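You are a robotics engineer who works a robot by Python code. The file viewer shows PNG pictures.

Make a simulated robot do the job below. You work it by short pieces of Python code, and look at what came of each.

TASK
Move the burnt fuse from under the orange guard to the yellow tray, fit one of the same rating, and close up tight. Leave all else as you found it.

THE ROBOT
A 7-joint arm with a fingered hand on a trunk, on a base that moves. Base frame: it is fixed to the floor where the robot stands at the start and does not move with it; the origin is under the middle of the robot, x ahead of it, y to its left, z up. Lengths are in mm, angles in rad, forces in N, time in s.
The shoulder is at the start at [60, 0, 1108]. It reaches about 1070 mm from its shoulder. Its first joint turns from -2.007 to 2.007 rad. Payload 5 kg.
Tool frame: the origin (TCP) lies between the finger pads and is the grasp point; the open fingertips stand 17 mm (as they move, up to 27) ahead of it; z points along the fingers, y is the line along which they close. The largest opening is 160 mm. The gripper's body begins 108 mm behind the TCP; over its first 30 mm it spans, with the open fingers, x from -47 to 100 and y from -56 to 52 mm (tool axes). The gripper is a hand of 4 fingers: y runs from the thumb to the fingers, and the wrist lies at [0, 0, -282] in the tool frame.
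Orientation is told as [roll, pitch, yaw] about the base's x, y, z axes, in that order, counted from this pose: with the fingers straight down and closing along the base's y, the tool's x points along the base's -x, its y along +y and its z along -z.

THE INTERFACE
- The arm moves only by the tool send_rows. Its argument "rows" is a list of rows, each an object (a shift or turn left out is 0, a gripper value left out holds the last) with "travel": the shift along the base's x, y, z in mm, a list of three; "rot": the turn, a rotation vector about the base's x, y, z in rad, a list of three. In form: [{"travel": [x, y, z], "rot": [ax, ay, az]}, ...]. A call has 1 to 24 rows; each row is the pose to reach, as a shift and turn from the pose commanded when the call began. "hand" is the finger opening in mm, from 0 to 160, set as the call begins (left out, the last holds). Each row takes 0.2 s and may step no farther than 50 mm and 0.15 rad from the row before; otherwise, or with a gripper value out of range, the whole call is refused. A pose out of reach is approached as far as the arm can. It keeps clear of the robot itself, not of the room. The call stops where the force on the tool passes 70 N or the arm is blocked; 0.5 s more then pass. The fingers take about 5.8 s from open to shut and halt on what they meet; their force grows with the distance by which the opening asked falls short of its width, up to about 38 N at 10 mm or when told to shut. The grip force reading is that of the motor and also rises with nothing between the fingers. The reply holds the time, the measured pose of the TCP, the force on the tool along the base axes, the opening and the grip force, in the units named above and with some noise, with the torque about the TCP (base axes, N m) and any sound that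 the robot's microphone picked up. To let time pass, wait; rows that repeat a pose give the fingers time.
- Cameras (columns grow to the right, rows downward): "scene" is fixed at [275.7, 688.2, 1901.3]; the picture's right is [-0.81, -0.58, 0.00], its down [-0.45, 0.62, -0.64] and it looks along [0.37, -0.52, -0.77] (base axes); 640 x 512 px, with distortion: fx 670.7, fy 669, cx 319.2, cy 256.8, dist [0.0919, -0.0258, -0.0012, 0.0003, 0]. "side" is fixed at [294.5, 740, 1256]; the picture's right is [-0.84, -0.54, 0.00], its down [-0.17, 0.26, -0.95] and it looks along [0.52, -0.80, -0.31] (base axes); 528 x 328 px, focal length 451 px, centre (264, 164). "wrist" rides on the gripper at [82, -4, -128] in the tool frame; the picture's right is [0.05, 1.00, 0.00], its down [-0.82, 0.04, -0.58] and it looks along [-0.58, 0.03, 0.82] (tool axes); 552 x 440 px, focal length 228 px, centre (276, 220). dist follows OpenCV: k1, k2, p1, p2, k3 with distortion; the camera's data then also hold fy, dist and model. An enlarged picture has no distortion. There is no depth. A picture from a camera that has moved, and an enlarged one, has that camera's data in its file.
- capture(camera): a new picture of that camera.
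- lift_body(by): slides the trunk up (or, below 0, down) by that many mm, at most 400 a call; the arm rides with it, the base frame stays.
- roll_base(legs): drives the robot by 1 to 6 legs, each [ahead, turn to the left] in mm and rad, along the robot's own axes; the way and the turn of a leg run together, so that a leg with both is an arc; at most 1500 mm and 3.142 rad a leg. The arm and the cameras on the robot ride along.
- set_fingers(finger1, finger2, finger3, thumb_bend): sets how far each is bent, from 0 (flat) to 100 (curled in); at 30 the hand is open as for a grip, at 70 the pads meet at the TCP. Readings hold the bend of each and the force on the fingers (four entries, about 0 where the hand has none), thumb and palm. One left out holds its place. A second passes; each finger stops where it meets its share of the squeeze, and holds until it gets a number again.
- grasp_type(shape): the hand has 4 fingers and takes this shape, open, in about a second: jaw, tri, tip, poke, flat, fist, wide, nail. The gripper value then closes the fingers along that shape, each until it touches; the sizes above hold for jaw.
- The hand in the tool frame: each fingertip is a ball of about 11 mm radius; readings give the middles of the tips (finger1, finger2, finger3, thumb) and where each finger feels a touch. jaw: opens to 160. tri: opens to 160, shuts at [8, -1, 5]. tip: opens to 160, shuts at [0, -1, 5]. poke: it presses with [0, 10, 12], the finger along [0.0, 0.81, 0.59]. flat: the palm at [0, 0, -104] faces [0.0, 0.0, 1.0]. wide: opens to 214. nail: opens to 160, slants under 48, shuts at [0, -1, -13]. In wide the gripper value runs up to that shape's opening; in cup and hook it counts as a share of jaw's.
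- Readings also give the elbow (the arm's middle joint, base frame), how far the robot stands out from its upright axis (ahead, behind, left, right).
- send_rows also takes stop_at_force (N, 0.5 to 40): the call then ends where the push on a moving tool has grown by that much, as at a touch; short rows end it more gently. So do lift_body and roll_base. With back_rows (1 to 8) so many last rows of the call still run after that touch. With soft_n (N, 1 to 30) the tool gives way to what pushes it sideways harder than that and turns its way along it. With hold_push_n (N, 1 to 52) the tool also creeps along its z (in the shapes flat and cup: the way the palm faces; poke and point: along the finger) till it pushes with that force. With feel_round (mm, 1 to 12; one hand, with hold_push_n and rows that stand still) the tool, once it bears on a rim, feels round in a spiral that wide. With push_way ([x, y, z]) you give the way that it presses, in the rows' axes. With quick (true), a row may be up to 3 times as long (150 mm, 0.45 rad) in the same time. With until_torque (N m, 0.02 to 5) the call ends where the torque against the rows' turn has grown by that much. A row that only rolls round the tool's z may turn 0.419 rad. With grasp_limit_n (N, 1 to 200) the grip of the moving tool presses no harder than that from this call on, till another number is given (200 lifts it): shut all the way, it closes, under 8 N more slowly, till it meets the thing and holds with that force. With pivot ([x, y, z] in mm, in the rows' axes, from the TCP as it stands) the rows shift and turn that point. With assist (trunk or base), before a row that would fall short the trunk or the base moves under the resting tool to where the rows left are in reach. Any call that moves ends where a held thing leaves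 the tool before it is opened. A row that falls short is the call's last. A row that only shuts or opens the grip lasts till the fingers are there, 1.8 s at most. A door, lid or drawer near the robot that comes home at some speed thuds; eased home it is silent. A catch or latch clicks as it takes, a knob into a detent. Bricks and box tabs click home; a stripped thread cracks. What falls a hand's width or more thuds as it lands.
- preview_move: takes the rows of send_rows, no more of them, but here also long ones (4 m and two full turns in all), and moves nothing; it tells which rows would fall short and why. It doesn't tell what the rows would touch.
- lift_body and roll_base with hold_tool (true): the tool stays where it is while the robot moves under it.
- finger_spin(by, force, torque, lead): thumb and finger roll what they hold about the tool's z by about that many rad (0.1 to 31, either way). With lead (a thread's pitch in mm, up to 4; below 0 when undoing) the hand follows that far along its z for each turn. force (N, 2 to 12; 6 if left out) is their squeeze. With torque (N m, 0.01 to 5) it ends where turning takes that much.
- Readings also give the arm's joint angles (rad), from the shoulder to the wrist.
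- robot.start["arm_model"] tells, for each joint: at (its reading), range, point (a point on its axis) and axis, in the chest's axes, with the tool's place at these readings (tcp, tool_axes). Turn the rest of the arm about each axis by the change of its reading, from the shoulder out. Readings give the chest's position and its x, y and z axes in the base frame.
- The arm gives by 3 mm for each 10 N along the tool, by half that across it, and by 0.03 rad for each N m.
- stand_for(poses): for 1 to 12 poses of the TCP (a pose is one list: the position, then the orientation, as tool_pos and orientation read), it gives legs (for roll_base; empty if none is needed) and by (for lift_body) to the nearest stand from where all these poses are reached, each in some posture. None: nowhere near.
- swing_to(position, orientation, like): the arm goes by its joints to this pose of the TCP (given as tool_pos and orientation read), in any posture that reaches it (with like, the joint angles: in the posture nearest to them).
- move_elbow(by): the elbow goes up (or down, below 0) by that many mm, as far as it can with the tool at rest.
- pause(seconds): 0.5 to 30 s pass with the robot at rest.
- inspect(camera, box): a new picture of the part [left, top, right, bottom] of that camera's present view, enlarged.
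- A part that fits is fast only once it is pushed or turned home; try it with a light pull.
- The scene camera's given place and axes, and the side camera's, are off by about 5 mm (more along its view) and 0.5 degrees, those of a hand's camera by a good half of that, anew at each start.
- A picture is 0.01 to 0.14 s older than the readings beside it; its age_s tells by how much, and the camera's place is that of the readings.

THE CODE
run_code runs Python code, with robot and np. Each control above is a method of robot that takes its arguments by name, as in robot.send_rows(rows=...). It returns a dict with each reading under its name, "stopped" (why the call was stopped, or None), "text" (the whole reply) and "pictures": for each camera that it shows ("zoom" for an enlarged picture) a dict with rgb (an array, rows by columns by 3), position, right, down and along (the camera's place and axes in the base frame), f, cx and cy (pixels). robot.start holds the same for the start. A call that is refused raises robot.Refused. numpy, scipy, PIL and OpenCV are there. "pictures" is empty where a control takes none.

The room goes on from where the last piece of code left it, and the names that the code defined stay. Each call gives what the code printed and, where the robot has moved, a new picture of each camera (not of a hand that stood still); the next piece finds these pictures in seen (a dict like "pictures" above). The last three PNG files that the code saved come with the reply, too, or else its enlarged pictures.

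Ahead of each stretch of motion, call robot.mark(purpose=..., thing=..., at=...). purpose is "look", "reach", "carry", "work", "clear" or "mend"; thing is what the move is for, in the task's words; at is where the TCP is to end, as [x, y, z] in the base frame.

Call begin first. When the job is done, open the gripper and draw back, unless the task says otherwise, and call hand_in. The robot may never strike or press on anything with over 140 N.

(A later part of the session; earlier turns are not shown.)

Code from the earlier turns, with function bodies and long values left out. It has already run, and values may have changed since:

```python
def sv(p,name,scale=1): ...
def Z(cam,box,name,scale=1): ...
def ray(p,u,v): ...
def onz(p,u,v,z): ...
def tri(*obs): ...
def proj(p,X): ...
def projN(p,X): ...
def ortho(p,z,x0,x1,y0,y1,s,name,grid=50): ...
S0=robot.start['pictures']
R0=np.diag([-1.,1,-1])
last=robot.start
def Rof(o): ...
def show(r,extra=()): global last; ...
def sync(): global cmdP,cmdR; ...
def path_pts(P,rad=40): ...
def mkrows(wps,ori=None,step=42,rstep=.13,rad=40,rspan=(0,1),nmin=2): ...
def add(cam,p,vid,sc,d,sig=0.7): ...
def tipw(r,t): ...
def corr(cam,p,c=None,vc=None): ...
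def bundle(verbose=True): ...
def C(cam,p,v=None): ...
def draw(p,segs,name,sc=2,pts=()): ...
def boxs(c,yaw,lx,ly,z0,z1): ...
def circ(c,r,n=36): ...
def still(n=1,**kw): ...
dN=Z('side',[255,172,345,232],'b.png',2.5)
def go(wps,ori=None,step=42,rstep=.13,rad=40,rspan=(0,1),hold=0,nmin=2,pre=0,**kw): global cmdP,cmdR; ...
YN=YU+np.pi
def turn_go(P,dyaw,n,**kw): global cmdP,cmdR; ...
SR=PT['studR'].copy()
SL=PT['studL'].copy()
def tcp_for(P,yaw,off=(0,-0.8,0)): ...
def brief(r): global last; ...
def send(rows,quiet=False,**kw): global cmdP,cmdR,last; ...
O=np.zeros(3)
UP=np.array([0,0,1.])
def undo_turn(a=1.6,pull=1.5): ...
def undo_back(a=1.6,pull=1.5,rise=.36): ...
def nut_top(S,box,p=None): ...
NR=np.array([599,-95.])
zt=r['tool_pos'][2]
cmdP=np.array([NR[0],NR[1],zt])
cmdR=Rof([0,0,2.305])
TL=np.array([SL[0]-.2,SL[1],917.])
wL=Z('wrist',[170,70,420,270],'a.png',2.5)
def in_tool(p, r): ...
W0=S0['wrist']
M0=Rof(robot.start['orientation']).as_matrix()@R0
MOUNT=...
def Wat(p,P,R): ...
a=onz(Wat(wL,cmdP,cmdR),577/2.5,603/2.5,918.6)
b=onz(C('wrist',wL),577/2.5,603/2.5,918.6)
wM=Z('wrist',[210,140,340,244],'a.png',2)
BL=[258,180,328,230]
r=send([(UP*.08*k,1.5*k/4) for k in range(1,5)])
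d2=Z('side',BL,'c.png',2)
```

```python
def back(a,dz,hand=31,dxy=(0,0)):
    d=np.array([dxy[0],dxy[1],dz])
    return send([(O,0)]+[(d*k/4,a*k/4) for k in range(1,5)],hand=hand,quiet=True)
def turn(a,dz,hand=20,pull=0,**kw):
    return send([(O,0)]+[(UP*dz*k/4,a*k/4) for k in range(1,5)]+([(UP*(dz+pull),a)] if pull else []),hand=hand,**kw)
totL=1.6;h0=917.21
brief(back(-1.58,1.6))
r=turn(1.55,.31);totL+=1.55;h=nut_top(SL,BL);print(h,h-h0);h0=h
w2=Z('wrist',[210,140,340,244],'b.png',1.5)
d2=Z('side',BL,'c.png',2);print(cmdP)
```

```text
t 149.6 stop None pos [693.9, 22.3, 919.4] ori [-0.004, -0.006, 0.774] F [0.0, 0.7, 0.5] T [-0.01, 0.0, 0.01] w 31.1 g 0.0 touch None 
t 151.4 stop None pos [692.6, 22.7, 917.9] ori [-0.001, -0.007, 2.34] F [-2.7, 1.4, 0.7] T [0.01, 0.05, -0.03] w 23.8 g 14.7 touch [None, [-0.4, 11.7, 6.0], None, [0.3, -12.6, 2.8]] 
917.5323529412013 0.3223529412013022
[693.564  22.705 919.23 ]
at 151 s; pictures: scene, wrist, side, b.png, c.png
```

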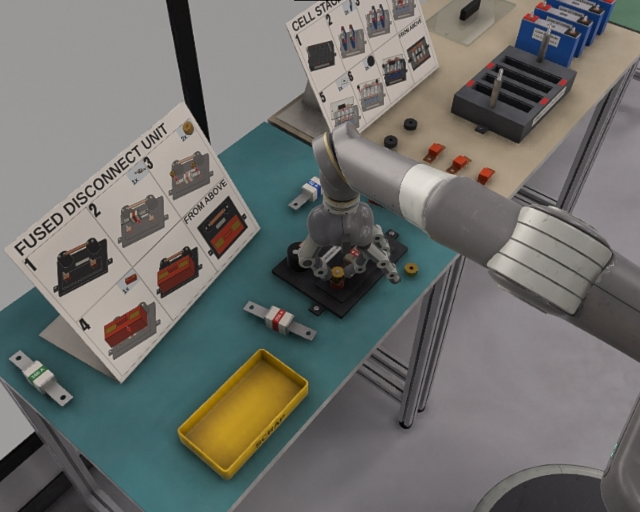

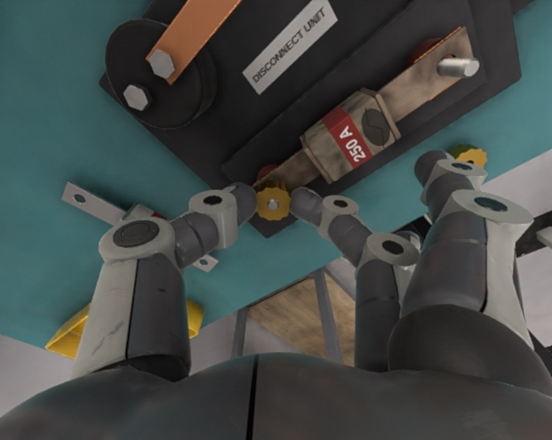

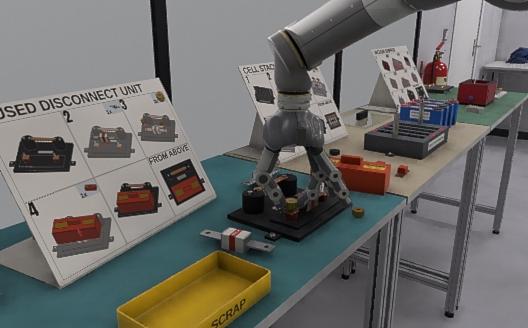

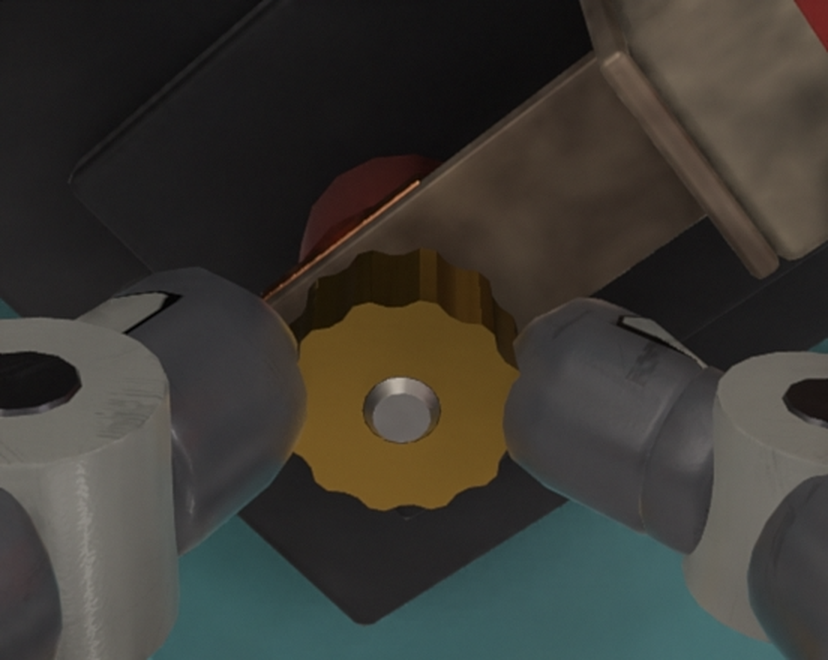

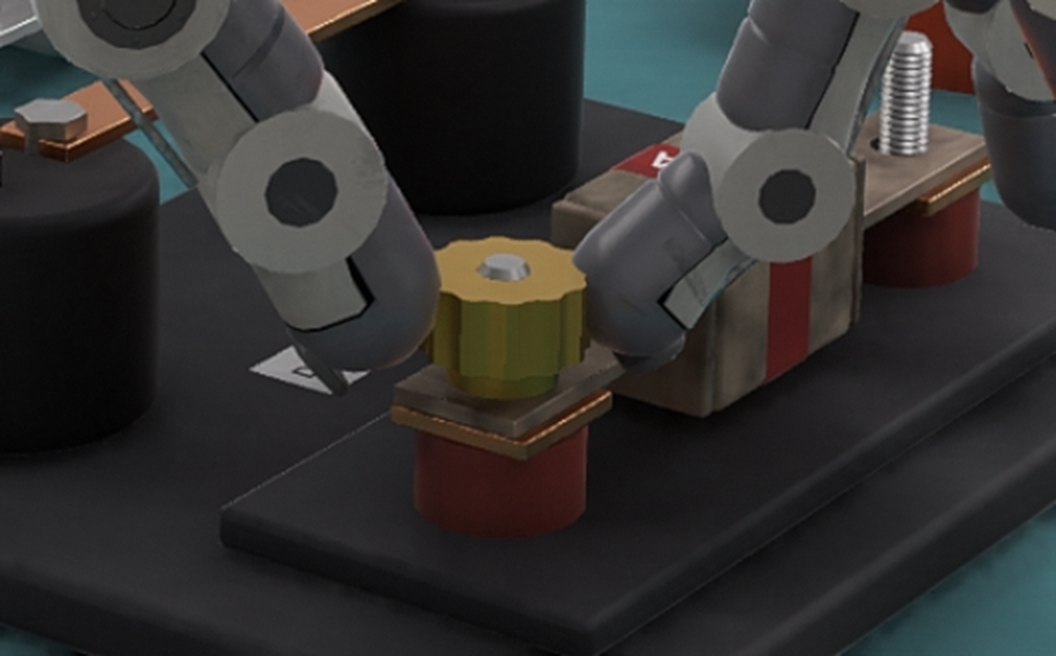

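```python
for i in range(17):
    back(-1.58,-.06)
    pull=1.5 if totL+1.58>25.3 else 0
    r=turn(1.58,.31,pull=pull);totL+=1.58;h=nut_top(SL,BL);dh=h-h0;h0=h;print('   ',round(totL,1),round(h,2),round(dh,2))
    if r['stopped'] or r.get('heard') or not .2<dh<.48 or pull: break
w2=Z('wrist',[210,140,340,244],'b.png',1.5)
d2=Z('side',BL,'c.png',2);print(cmdP)
```

```text
t 155.3 stop None pos [693.5, 24.0, 918.6] ori [-0.006, -0.003, 2.336] F [-2.1, 0.7, 0.4] T [0.03, 0.03, -0.03] w 22.1 g 9.0 touch [None, [-0.6, 13.6, 5.6], None, [1.2, -11.8, 3.7]] 
    4.7 917.86 0.33
t 159.5 stop None pos [693.3, 23.3, 919.5] ori [-0.005, -0.006, 2.342] F [-3.1, 1.5, -1.2] T [-0.01, 0.01, -0.03] w 23.2 g 13.7 touch [None, [-0.6, 13.3, 6.1], None, [0.2, -12.5, 3.2]] 
    6.3 918.19 0.33
t 164.5 stop None pos [693.4, 22.9, 920.3] ori [-0.003, 0.003, 2.341] F [-3.6, 1.8, 0.1] T [0.02, 0.04, -0.01] w 22.6 g 13.2 touch [None, [0.7, 11.9, 5.8], None, [0.0, -13.1, 2.6]] 
    7.9 918.51 0.31
t 169.3 stop None pos [693.4, 23.1, 919.3] ori [-0.002, -0.001, 2.34] F [-2.6, 1.1, -0.7] T [-0.01, 0.03, 0.0] w 22.6 g 11.6 touch [None, [0.0, 12.4, 5.7], None, [-0.2, -13.2, 2.8]] 
    9.5 918.83 0.32
t 173.3 stop None pos [693.3, 22.8, 919.5] ori [-0.005, 0.0, 2.338] F [-2.0, 2.4, 0.6] T [0.03, 0.0, -0.06] w 22.0 g 10.9 touch [None, [0.1, 12.2, 5.3], None, [0.3, -13.0, 3.0]] 
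    11.1 919.14 0.31
t 177.2 stop None pos [693.1, 23.1, 919.0] ori [0.001, -0.004, 2.339] F [-0.6, 2.4, -0.5] T [-0.01, 0.03, 0.01] w 23.2 g 13.5 touch [None, [0.3, 12.2, 6.2], None, [-0.2, -13.6, 3.6]] 
    12.6 919.46 0.32
t 181.3 stop None pos [692.9, 22.6, 919.8] ori [-0.004, 0.0, 2.339] F [-4.2, 2.7, 0.5] T [0.03, 0.05, 0.0] w 22.3 g 12.2 touch [None, [0.0, 12.2, 6.2], None, [-0.7, -13.1, 2.7]] 
    14.2 919.76 0.3
t 186.5 stop None pos [694.0, 22.3, 919.7] ori [0.004, -0.002, 2.334] F [-1.2, 0.9, 0.2] T [0.01, 0.0, -0.02] w 21.4 g 8.5 touch [None, [0.5, 11.8, 5.3], None, [-1.0, -12.5, 3.5]] 
    15.8 920.07 0.31
t 190.5 stop None pos [692.6, 22.7, 919.6] ori [-0.002, -0.003, 2.345] F [-1.2, 3.3, -0.8] T [-0.02, -0.01, -0.01] w 23.6 g 15.2 touch [None, [0.1, 13.0, 5.5], None, [-0.6, -12.9, 3.5]] 
    17.4 920.38 0.31
t 194.3 stop None pos [691.8, 22.1, 919.8] ori [0.0, -0.005, 2.339] F [-2.2, 1.3, 0.3] T [-0.01, 0.03, -0.02] w 21.6 g 9.5 touch [None, [0.0, 12.2, 6.0], None, [0.2, -13.6, 3.9]] 
    19.0 920.71 0.32
t 198.5 stop None pos [691.7, 22.5, 920.2] ori [0.001, -0.002, 2.338] F [-1.0, 2.2, -0.6] T [0.01, 0.02, 0.01] w 22.9 g 12.0 touch [None, [0.4, 12.1, 6.0], None, [-0.3, -12.9, 3.0]] 
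    20.5 921.03 0.33
t 202.5 stop None pos [694.3, 22.4, 920.1] ori [0.003, -0.003, 2.339] F [-2.1, 1.4, -0.9] T [-0.03, 0.02, -0.01] w 23.7 g 15.7 touch [None, [1.0, 12.6, 4.8], None, [-0.4, -13.2, 2.8]] 
    22.1 921.35 0.32
t 206.6 stop None pos [693.1, 22.1, 920.7] ori [-0.001, -0.003, 2.336] F [-2.0, 3.0, 0.4] T [-0.03, 0.05, 0.0] w 23.1 g 12.2 touch [None, [0.0, 11.0, 5.5], None, [0.4, -13.1, 3.0]] 
    23.7 921.67 0.31
t 210.6 stop None pos [693.5, 22.0, 921.1] ori [0.0, -0.004, 2.342] F [-2.5, 2.3, -0.5] T [0.01, 0.04, -0.04] w 22.2 g 9.2 touch [None, [-0.3, 12.8, 6.5], None, [0.2, -12.5, 2.4]] 
    25.3 922.01 0.34
t 214.7 stop None pos [693.1, 22.3, 923.3] ori [-0.003, 0.0, 2.335] F [0.3, -0.2, 0.0] T [-0.02, 0.01, 0.02] w 22.3 g 12.0 touch [None, [0.1, 11.8, 5.8], None, [-0.7, -13.3, 4.8]] 
    26.8 924.62 2.61
[693.564  22.705 924.48 ]
at 215 s; pictures: scene, wrist, side, b.png, c.png
```

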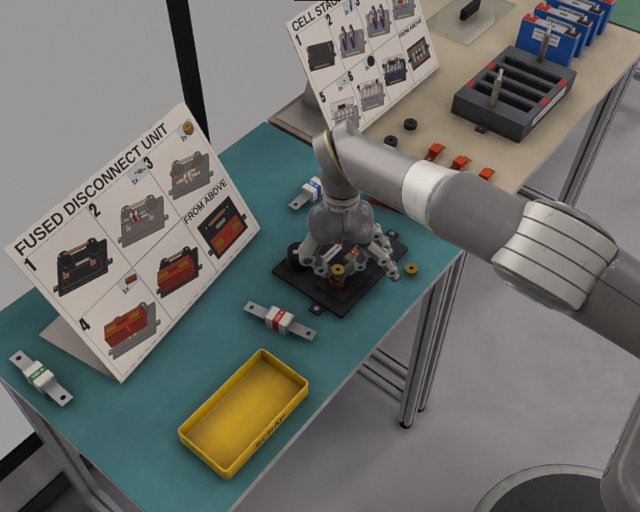

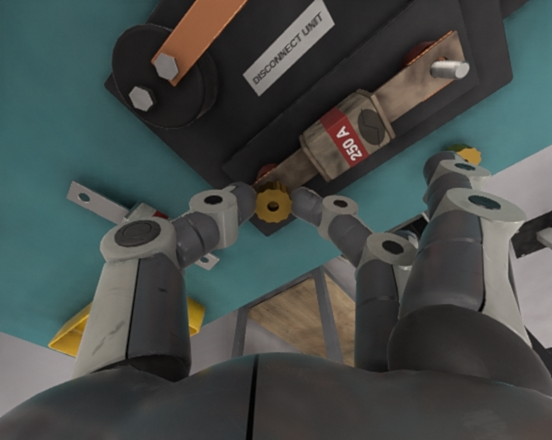

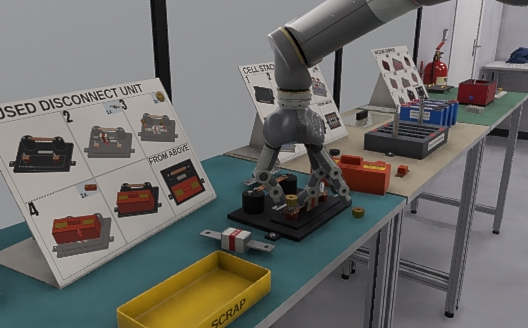

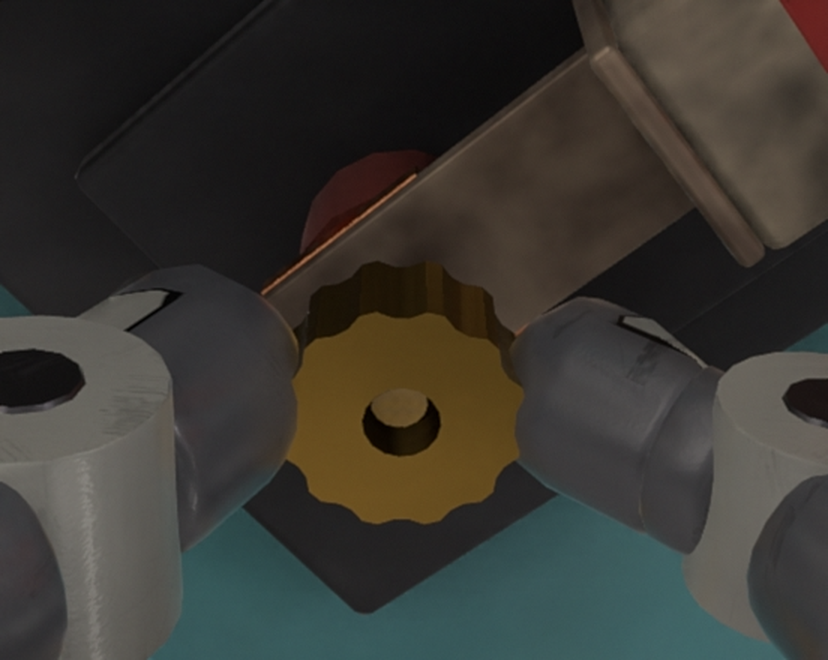

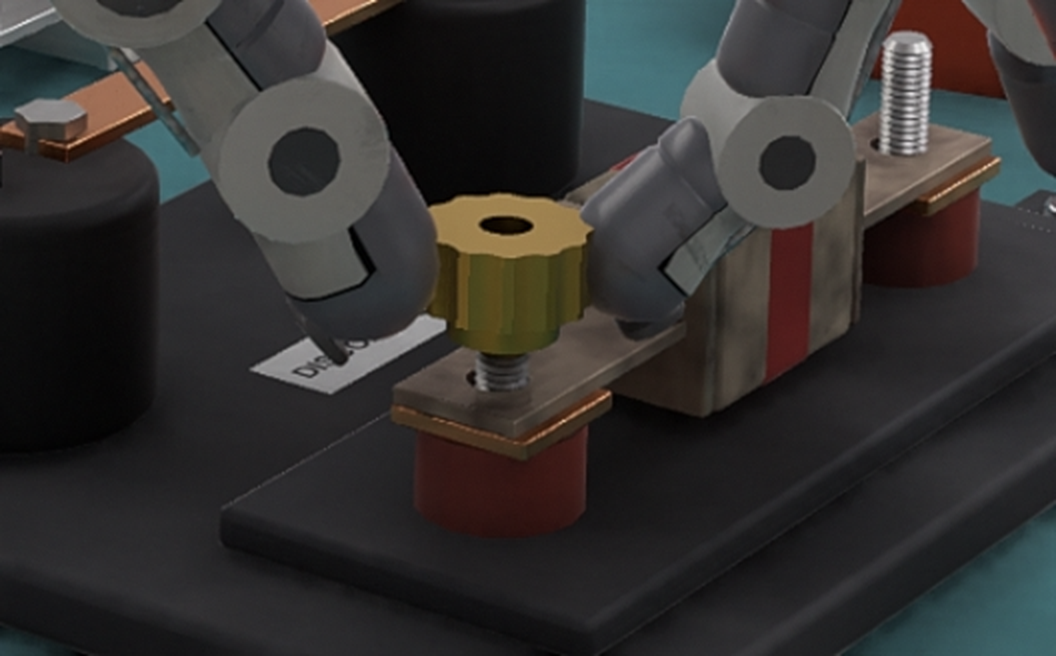

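```python
NL=np.array([604,23.])
robot.mark(purpose='carry',thing='left nut of the fuse',at=[NL[0],NL[1],879])
r=go([cmdP+[0,0,17]],step=6,stop_at_force=6)
if not r['stopped']:
    r=go([cmdP+[0,0,12],[NL[0],NL[1],945],[NL[0],NL[1],884]],[0,0,2.2],step=25,rad=30)
    r=go([[NL[0],NL[1],876.5]],step=2.5,stop_at_force=2.5)
    zt=r['tool_pos'][2];cmdP=np.array([NL[0],NL[1],zt]);cmdR=Rof([0,0,2.2])
sR=Z('scene',[232,285,332,355],'a.png',2)
dR=Z('side',[192,215,282,270],'b.png',2.5)
sT=Z('scene',[165,340,325,490],'c.png',1.5)
```

```text
t 215.8 stop None pos [693.9, 22.0, 938.7] ori [-0.002, 0.0, 2.332] F [-1.3, 1.2, -0.5] T [-0.01, 0.0, 0.02] w 22.7 g 10.9
  tips [[30.2, 94.1, 3.9], [0.0, 20.2, 5.7], [-30.3, 94.4, 4.5], [-0.2, -23.0, 2.6]] ff [0.0, 8.5, 0.0, 0.0, 8.5, 0.0] q [-0.59, 0.873, -0.911, 1.419, 0.305, 1.415, 1.567]
   touch [None, [-0.3, 12.1, 5.1], None, [-0.5, -13.4, 2.9]]
   joints allow a turn about the tool's z of [2.443, -5.236]
t 218.0 stop None pos [604.8, 21.2, 883.9] ori [-0.002, -0.003, 2.205] F [0.1, 0.0, -0.2] T [-0.01, -0.02, -0.01] w 22.7 g 10.3
  tips [[30.4, 95.3, 3.5], [0.0, 20.2, 5.7], [-30.3, 94.4, 4.5], [-0.2, -23.0, 2.6]] ff [0.0, 8.5, 0.1, 0.0, 8.5, 0.0] q [-0.747, 0.805, -0.965, 1.796, 0.482, 1.155, 1.641]
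   touch [None, [-0.6, 12.0, 6.1], None, [0.1, -13.3, 4.0]]
   joints allow a turn about the tool's z of [2.443, -5.76]
t 219.5 stop stopped in row 5: the force on the tool changed by as much as was asked; the commanded pose now lies on the row's line, as far along as the tool got pos [603.7, 22.5, 878.3] ori [-0.004, -0.002, 2.205] F [-0.1, -0.2, 0.0] T [0.01, -0.04, 0.01] w 23.2 g 11.8
  tips [[30.4, 95.3, 3.5], [0.0, 20.2, 5.7], [-30.3, 94.4, 4.5], [-0.2, -23.0, 2.6]] ff [0.0, 8.7, 0.0, 0.1, 10.0, 0.0] q [-0.745, 0.81, -0.96, 1.799, 0.492, 1.143, 1.639]
   touch [None, [-0.5, 12.0, 6.1], None, [0.2, -15.0, 5.2]]
   joints allow a turn about the tool's z of [2.443, -5.76]
   stopped in row 5 the force on the tool changed by as much as was asked; the commanded pose now lies on the row's line, as far along as the tool got
at 219 s; pictures: scene, wrist, side, a.png, b.png, c.png
```

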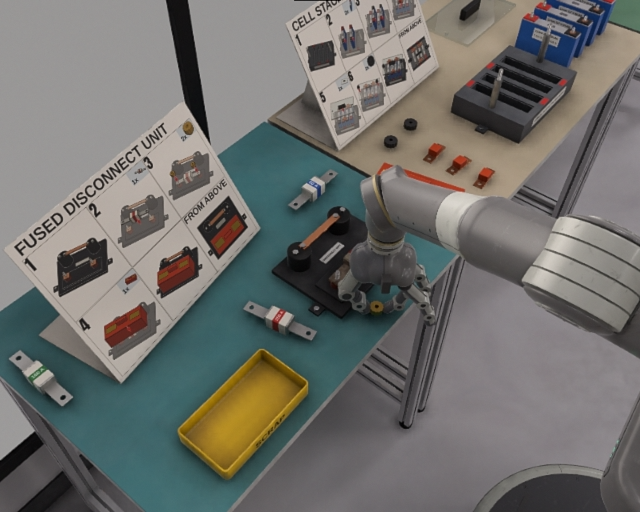

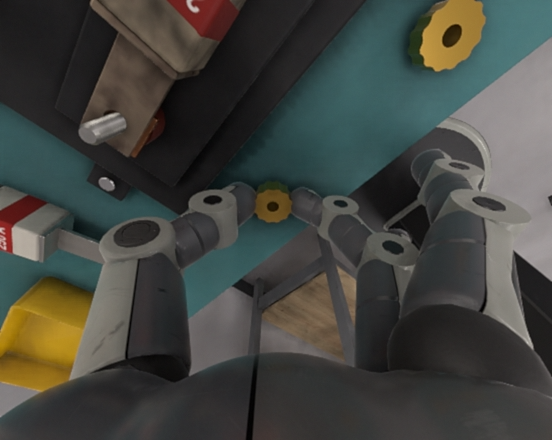

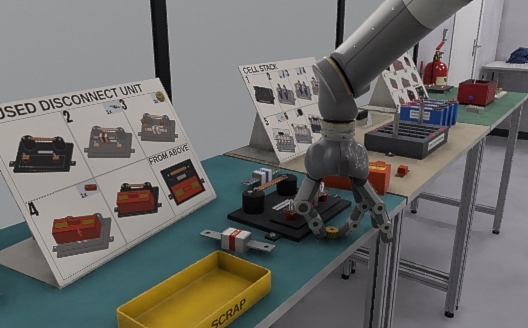

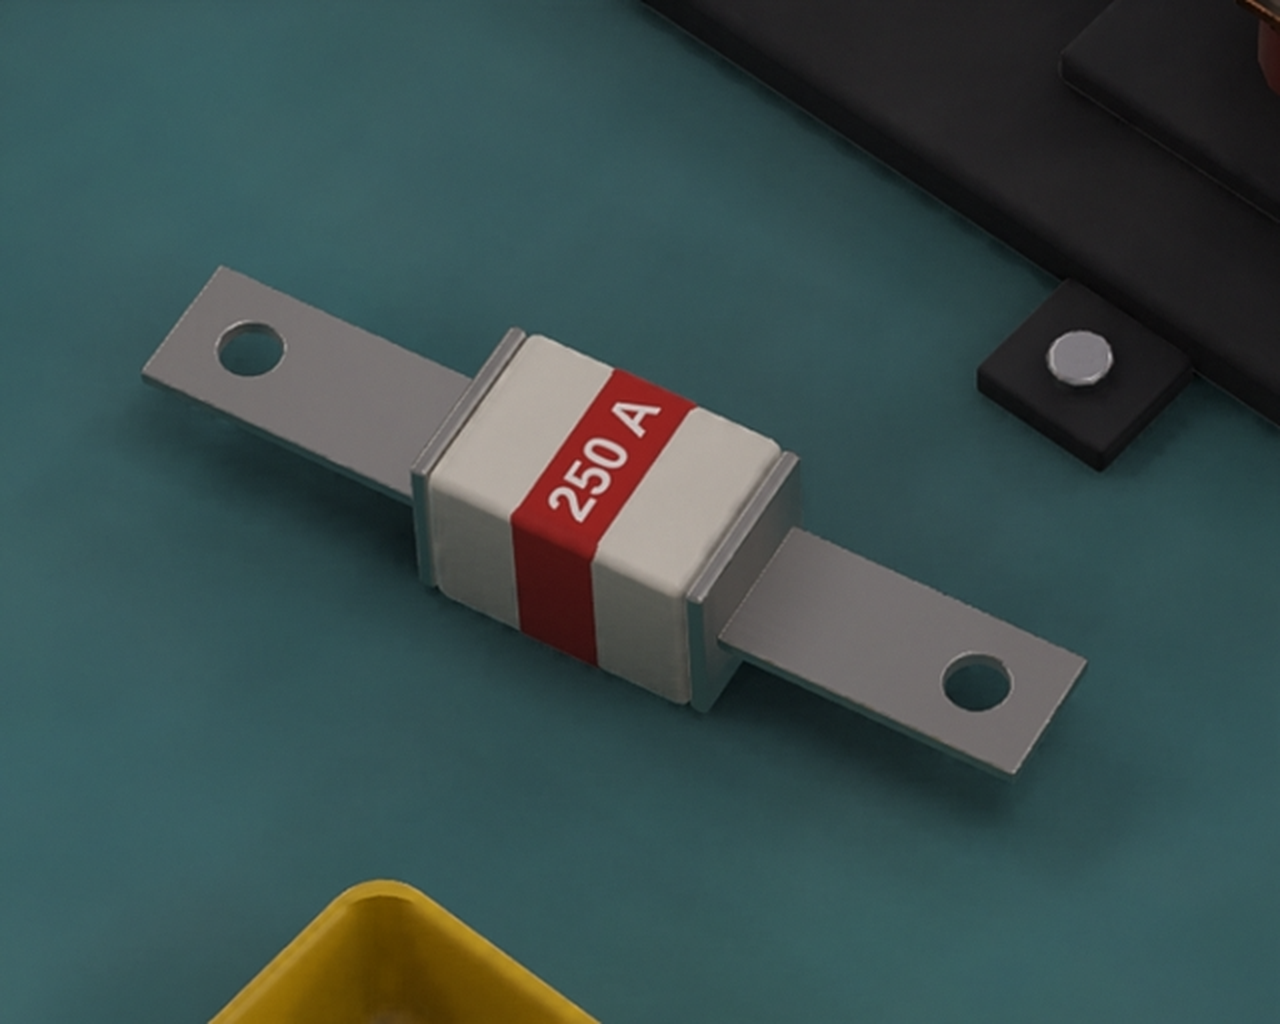

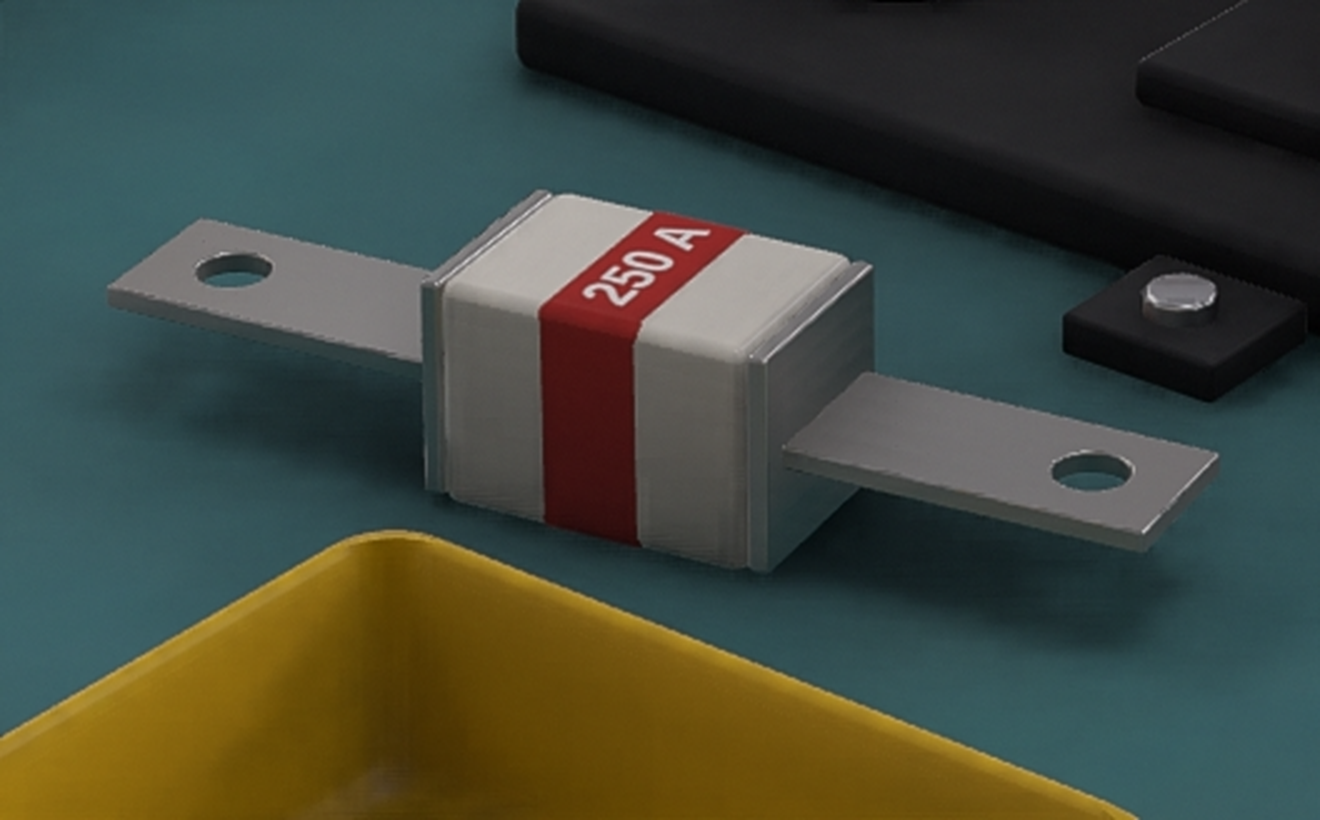

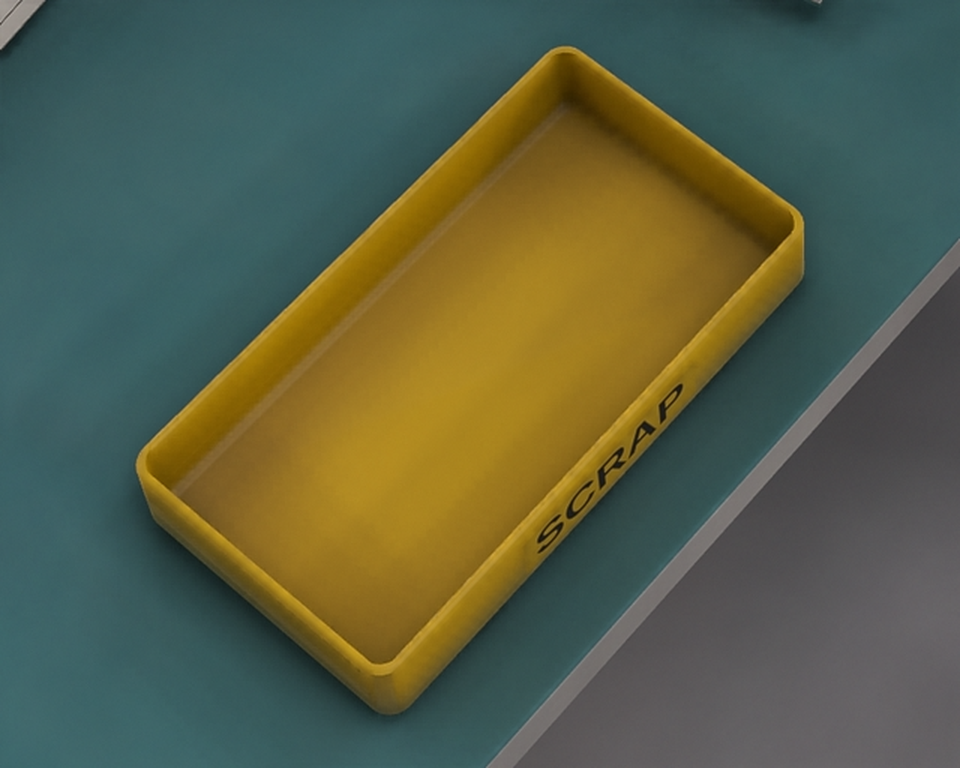

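```python
s,d=C('scene',sR),C('side',dR)
HF,e1=tri((s,252/2,348/2),(d,234/2.5,269/2.5));HN,e2=tri((s,978/2,682/2),(d,1092/2.5,470/2.5));print(HF,e1,HN,e2,np.linalg.norm(HF-HN))
RC=(HF+HN)/2;RY=np.arctan2(*(HF-HN)[[1,0]]);print(RC,RY)
print('hole dia',np.linalg.norm(onz(s,944/2,682/2,877.5)-onz(s,1012/2,682/2,877.5)))
print('tray corner',tri((s,385/2,886/2),(d,390/2.5,534/2.5)))
t=C('scene',sT)
for z in (895,):
    cs=np.array([onz(t,u/1.5,v/1.5,z) for u,v in((562,38),(812,217),(382,683),(128,465))]);print(cs,cs.mean(0))
print(onz(t,388/1.5,714/1.5,861),onz(t,382/1.5,674/1.5,895))
FC=(SR+SL)/2;print(FC)
def pv(*poses):
    y0=cmdR.as_euler('xyz')[2]
    print(robot.preview_move(rows=[{'travel':(np.array(p[:3])-cmdP).tolist(),'rot':[0,0,float(p[3]-y0)]} for p in poses])['text'])
pv([604,23,960,2.2],[689,-37,960,YN],[689,-37,910,YN],[689,-37,960,YN],[675,330,960,YN],[675,330,890,YN],[675,330,960,YN],[738,155,960,np.pi+RY],[738,155,888,np.pi+RY])
```

```text
[793.  158.8 877.5] [0.1, 0.1] [673.4 144.5 877.8] [0.1, 0.1] 120.45223119560718
[733.2  151.65 877.65] 0.11900029338278001
hole dia 9.60116209512645
tray corner (array([712.8, 227.8, 896. ]), [0.1, 0.1])
[[716.916 224.791 895.   ]
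 [608.062 231.141 895.   ]
 [621.067 431.965 895.   ]
 [730.121 424.342 895.   ]] [669.042 328.06  895.   ]
[624.889 429.749 861.   ] [622.851 429.857 895.   ]
[689.256 -37.225 918.625]
every row is in reach
fingertips at the last pose, as now bent (base frame): [[779.0, 64.0, 883.0], [740.0, 135.0, 882.0], [719.0, 58.0, 883.0], [735.0, 178.0, 885.0]]
at 219 s; pictures: scene, wrist, side
```

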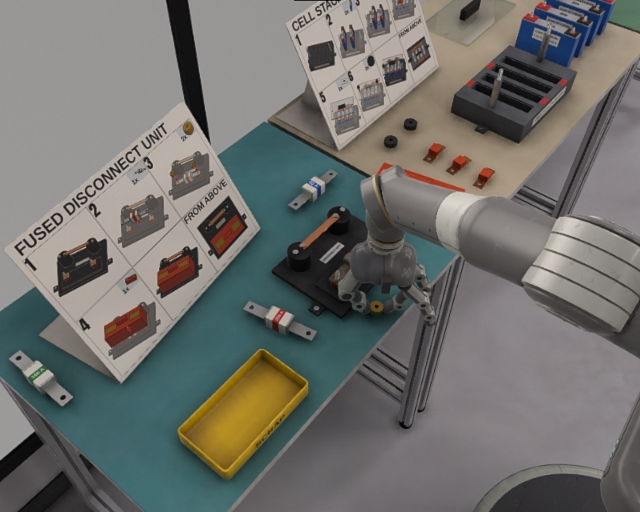

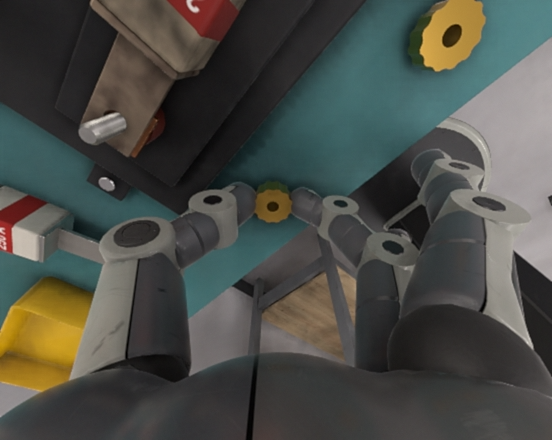

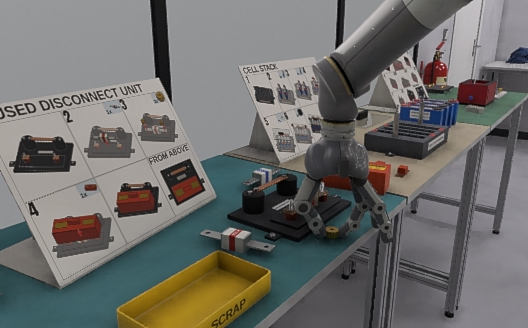

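```python
TF=np.array([FC[0]-.3,FC[1]+.3,911.])
robot.mark(purpose='reach',thing='burnt fuse',at=TF.tolist())
r=go([[NL[0],NL[1],958],[TF[0],TF[1],958],TF],[0,0,YN],pre=1,hand=42,step=24,rad=30,rstep=.15,rspan=(.25,.72)) if False else None
# open only a little while next to the base plate, wider on the way
r=send([(O,0)],hand=33,quiet=True)
r=go([[NL[0],NL[1],958],[TF[0],TF[1],958],TF],[0,0,YN],hand=42,step=24,rad=30,rstep=.15,rspan=(.22,.74))
wN=Z('wrist',[170,100,380,268],'a.png',2)
dN2=Z('side',[255,165,385,245],'b.png',2)
```

```text
t 223.4 stop None pos [688.6, -37.2, 911.4] ori [-0.004, 0.001, 1.509] F [-0.4, 0.2, 0.0] T [0.0, -0.02, 0.0] w 40.7 g 0.1
  tips [[30.2, 123.9, -13.4], [0.0, 32.1, 6.7], [-29.7, 124.9, -15.3], [0.2, -34.2, 4.4]] ff [0.1, 0.1, 0.1, 0.0, 0.0, 0.1] q [-0.585, 1.007, -1.093, 1.459, 0.497, 1.464, 2.162]
   joints allow a turn about the tool's z of [1.745, -6.109]
at 223 s; pictures: scene, wrist, side, a.png, b.png
```

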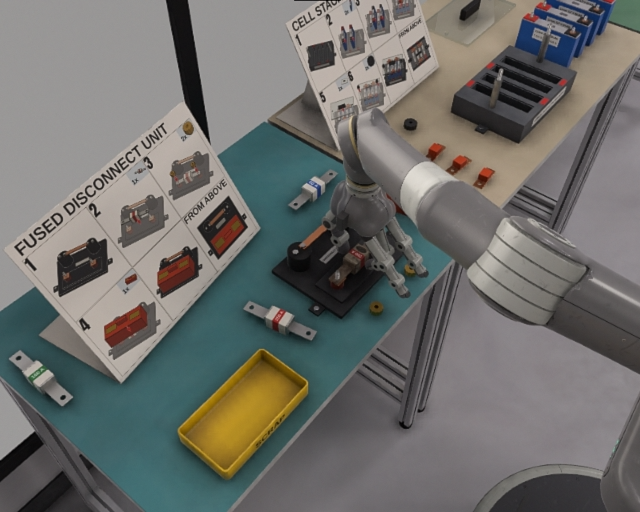

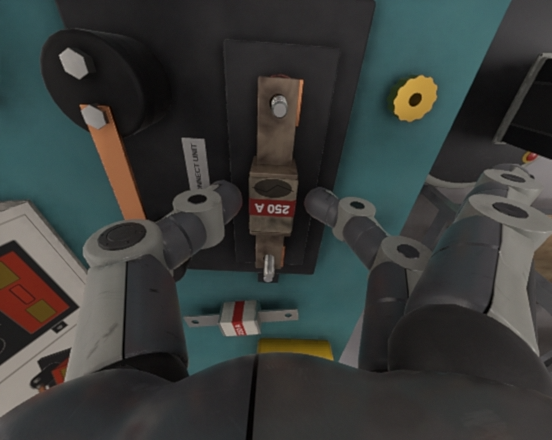

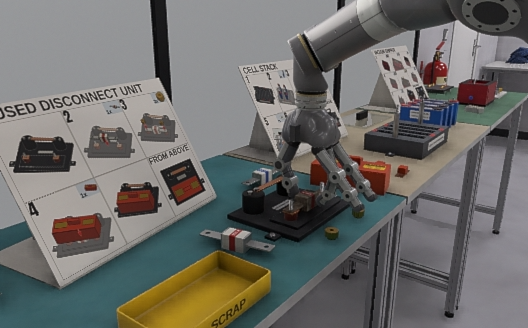

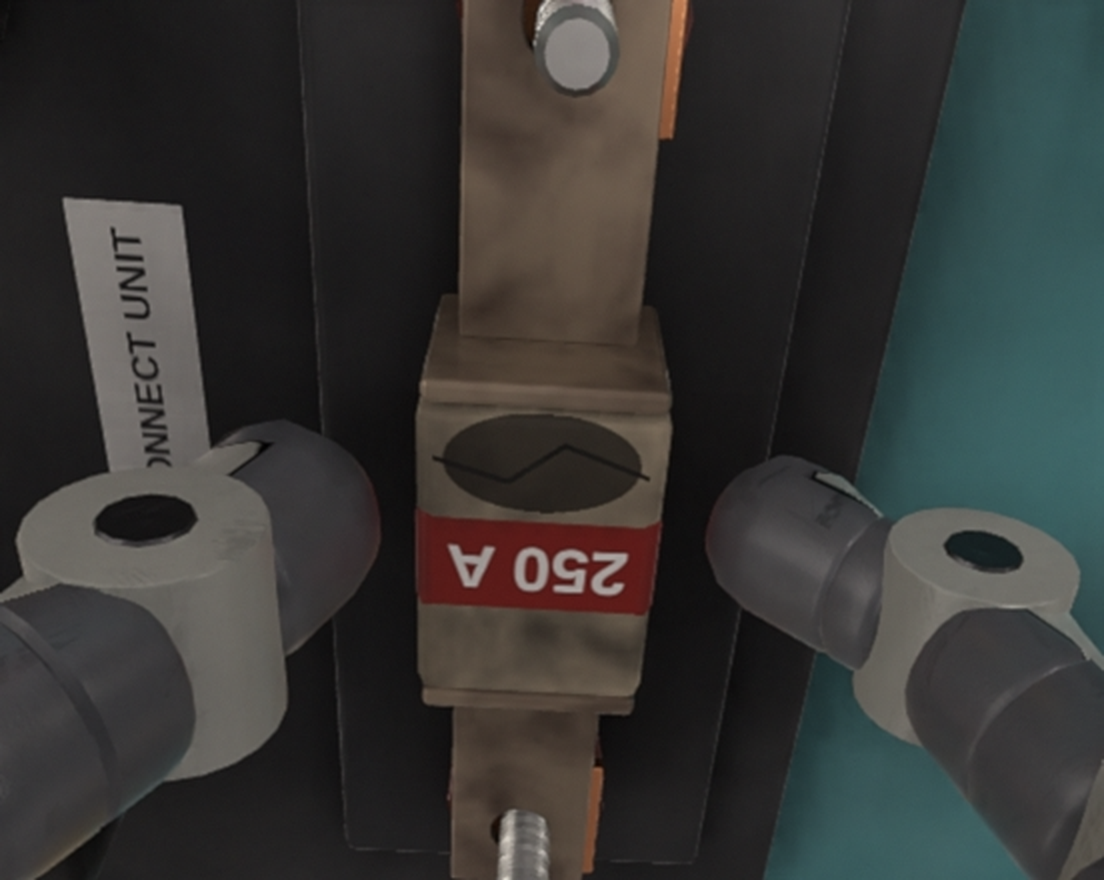

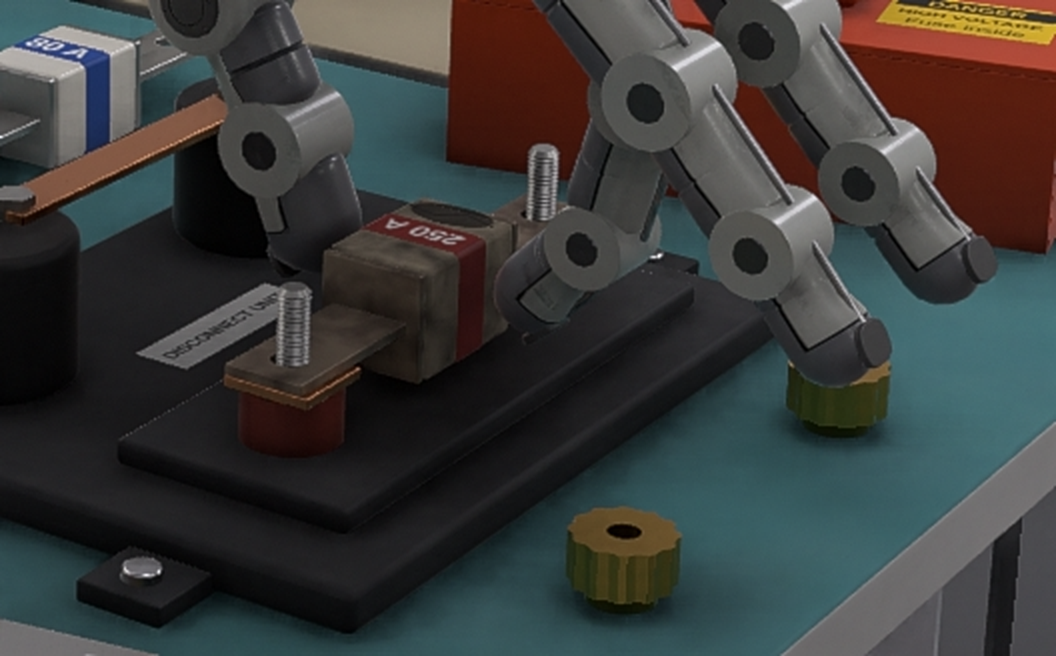

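```python
wRef=Z('wrist',[140,65,420,289],'c.png',2.5);rRef=last;pRef=(cmdP.copy(),cmdR)
r=send([(O,0)],hand=22)
robot.mark(purpose='carry',thing='burnt fuse',at=[672,328,893])
r=go([cmdP+[0,0,30]],step=6,stop_at_force=8)
dN2=Z('side',[255,150,365,225],'b.png',2)
```

```text
t 224.7 stop None pos [688.8, -37.1, 910.0] ori [-0.004, 0.001, 1.509] F [0.04, -0.07, 0.33] T [0.0, -0.01, 0.02] w 24.6 g 12.8 touch [None, [0.0, 14.9, 5.1], None, [-0.1, -15.2, 3.8]] 
t 226.5 stop None pos [687.4, -38.4, 940.8] ori [-0.004, 0.001, 1.509] F [-0.5, -0.9, -1.7] T [0.01, -0.02, 0.02] w 24.2 g 9.1
  tips [[29.8, 94.0, 3.8], [0.0, 23.3, 6.1], [-30.7, 99.5, 3.1], [-0.5, -25.2, 4.3]] ff [0.1, 9.3, 0.0, 0.0, 9.3, 0.1] q [-0.59, 0.97, -1.112, 1.438, 0.443, 1.515, 2.162]
   touch [None, [0.4, 15.0, 6.0], None, [-0.4, -15.5, 3.7]]
   joints allow a turn about the tool's z of [1.745, -6.109]
at 227 s; pictures: scene, wrist, side, c.png, b.png
```

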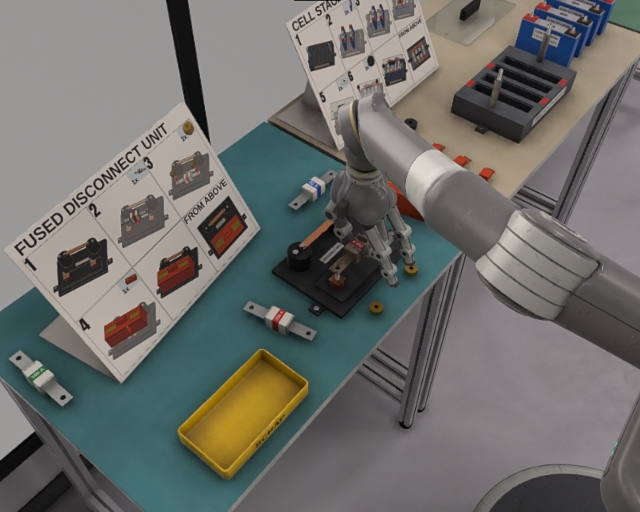

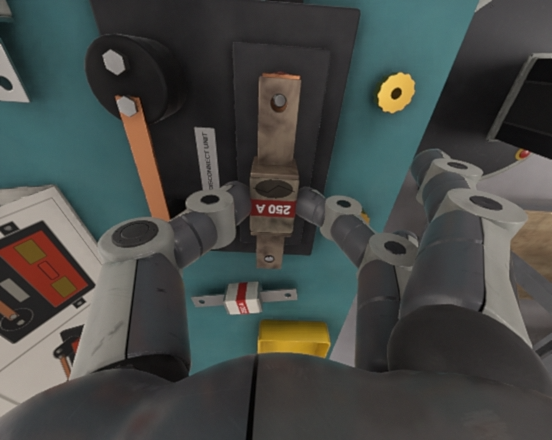

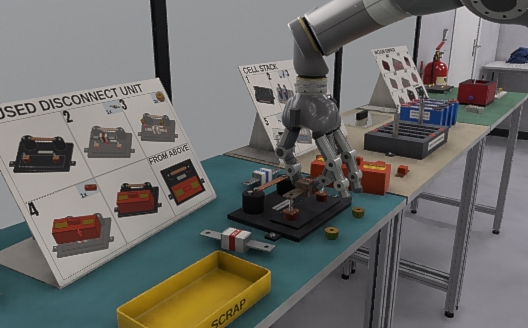

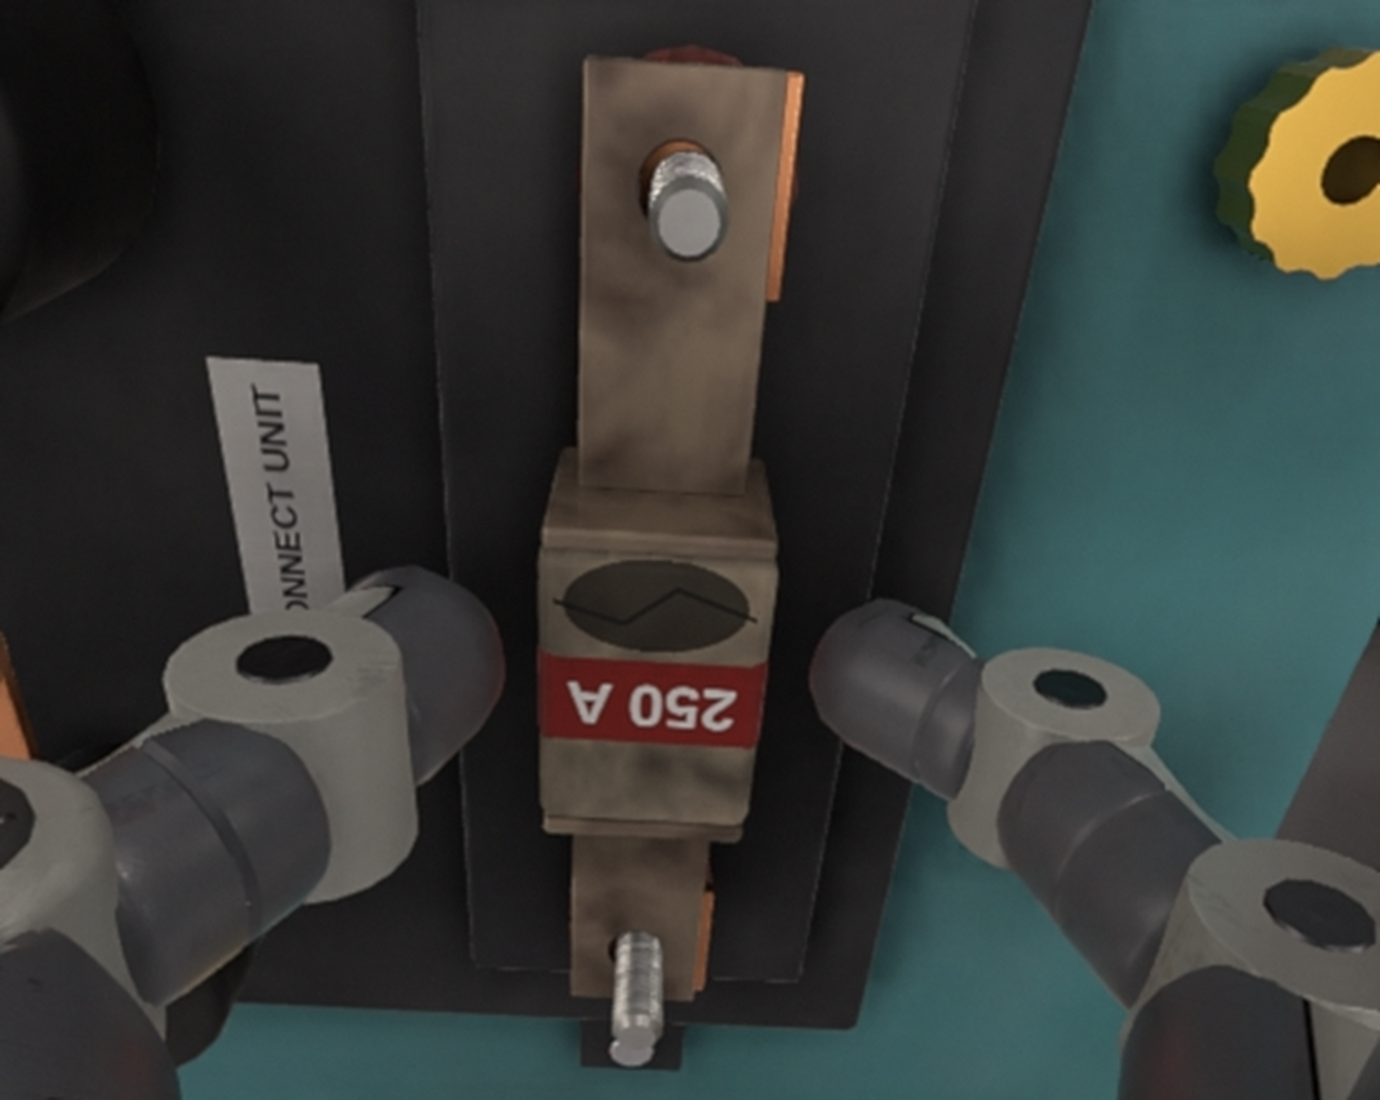

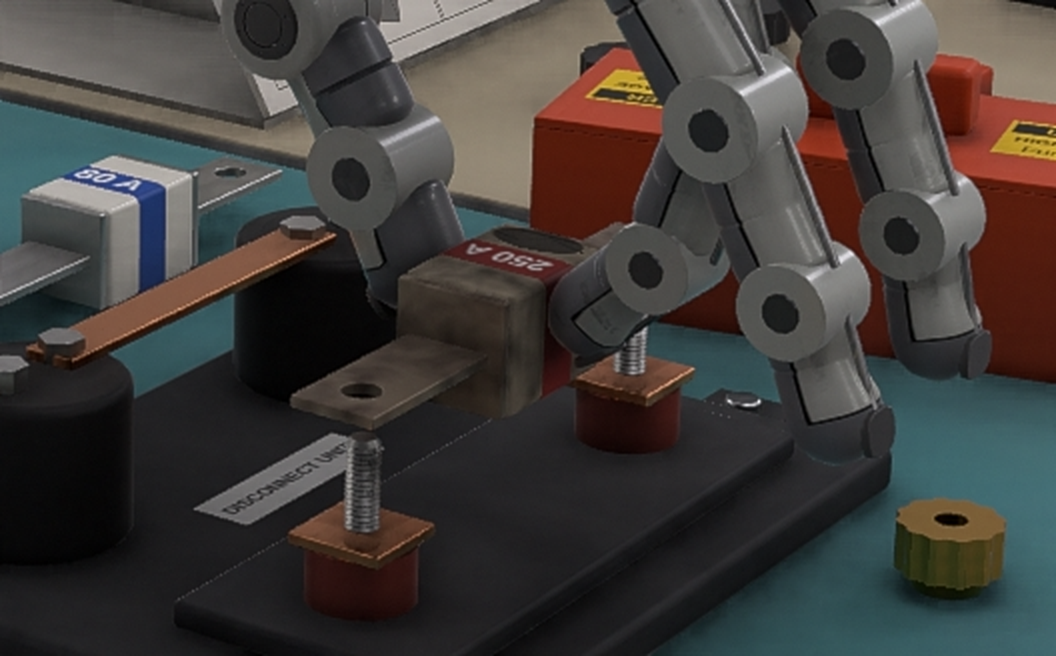

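```python
TT=np.array([672.,328,0])
r=go([[cmdP[0],cmdP[1],972],[TT[0],TT[1],972],[TT[0],TT[1],900]],step=34,rad=35)
wT=Z('wrist',[140,40,420,300],'a.png',1.5)
if not r['stopped'] and np.linalg.norm(r['contact_force'])<4:
    r=go([[TT[0],TT[1],888]],step=3,stop_at_force=3)
sT2=Z('scene',[165,320,345,490],'c.png',1.5)
```

```text
t 230.0 stop None pos [671.3, 327.6, 900.0] ori [0.001, -0.004, 1.507] F [0.4, -0.1, -0.8] T [-0.01, -0.01, -0.01] w 24.2 g 9.1
  tips [[29.8, 94.0, 3.8], [0.0, 23.3, 6.1], [-30.3, 99.2, 2.3], [-0.5, -25.2, 4.3]] ff [0.0, 9.3, 0.0, 0.0, 9.1, 0.0] q [-1.011, 1.168, -1.117, 1.155, 0.527, 1.623, 2.731]
   touch [None, [-0.5, 15.3, 5.8], None, [-0.2, -15.0, 3.9]]
   joints allow a turn about the tool's z of [1.047, -6.283]
t 231.7 stop stopped in row 6: the force on the tool changed by as much as was asked; the commanded pose now lies on the row's line, as far along as the tool got pos [671.1, 327.4, 891.4] ori [-0.001, -0.003, 1.506] F [-1.0, -0.4, -0.9] T [-0.01, 0.01, -0.01] w 24.4 g 9.5
  tips [[29.8, 94.0, 3.8], [0.0, 23.3, 6.1], [-30.3, 99.2, 2.3], [-0.5, -25.2, 4.3]] ff [0.1, 9.6, 0.1, 0.1, 9.4, 0.1] q [-1.009, 1.178, -1.112, 1.157, 0.539, 1.609, 2.733]
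   touch [None, [-0.1, 14.4, 5.8], None, [-0.5, -15.3, 3.8]]
   joints allow a turn about the tool's z of [0.873, -6.283]
   stopped in row 6 the force on the tool changed by as much as was asked; the commanded pose now lies on the row's line, as far along as the tool got
at 232 s; pictures: scene, wrist, side, a.png, c.png
```

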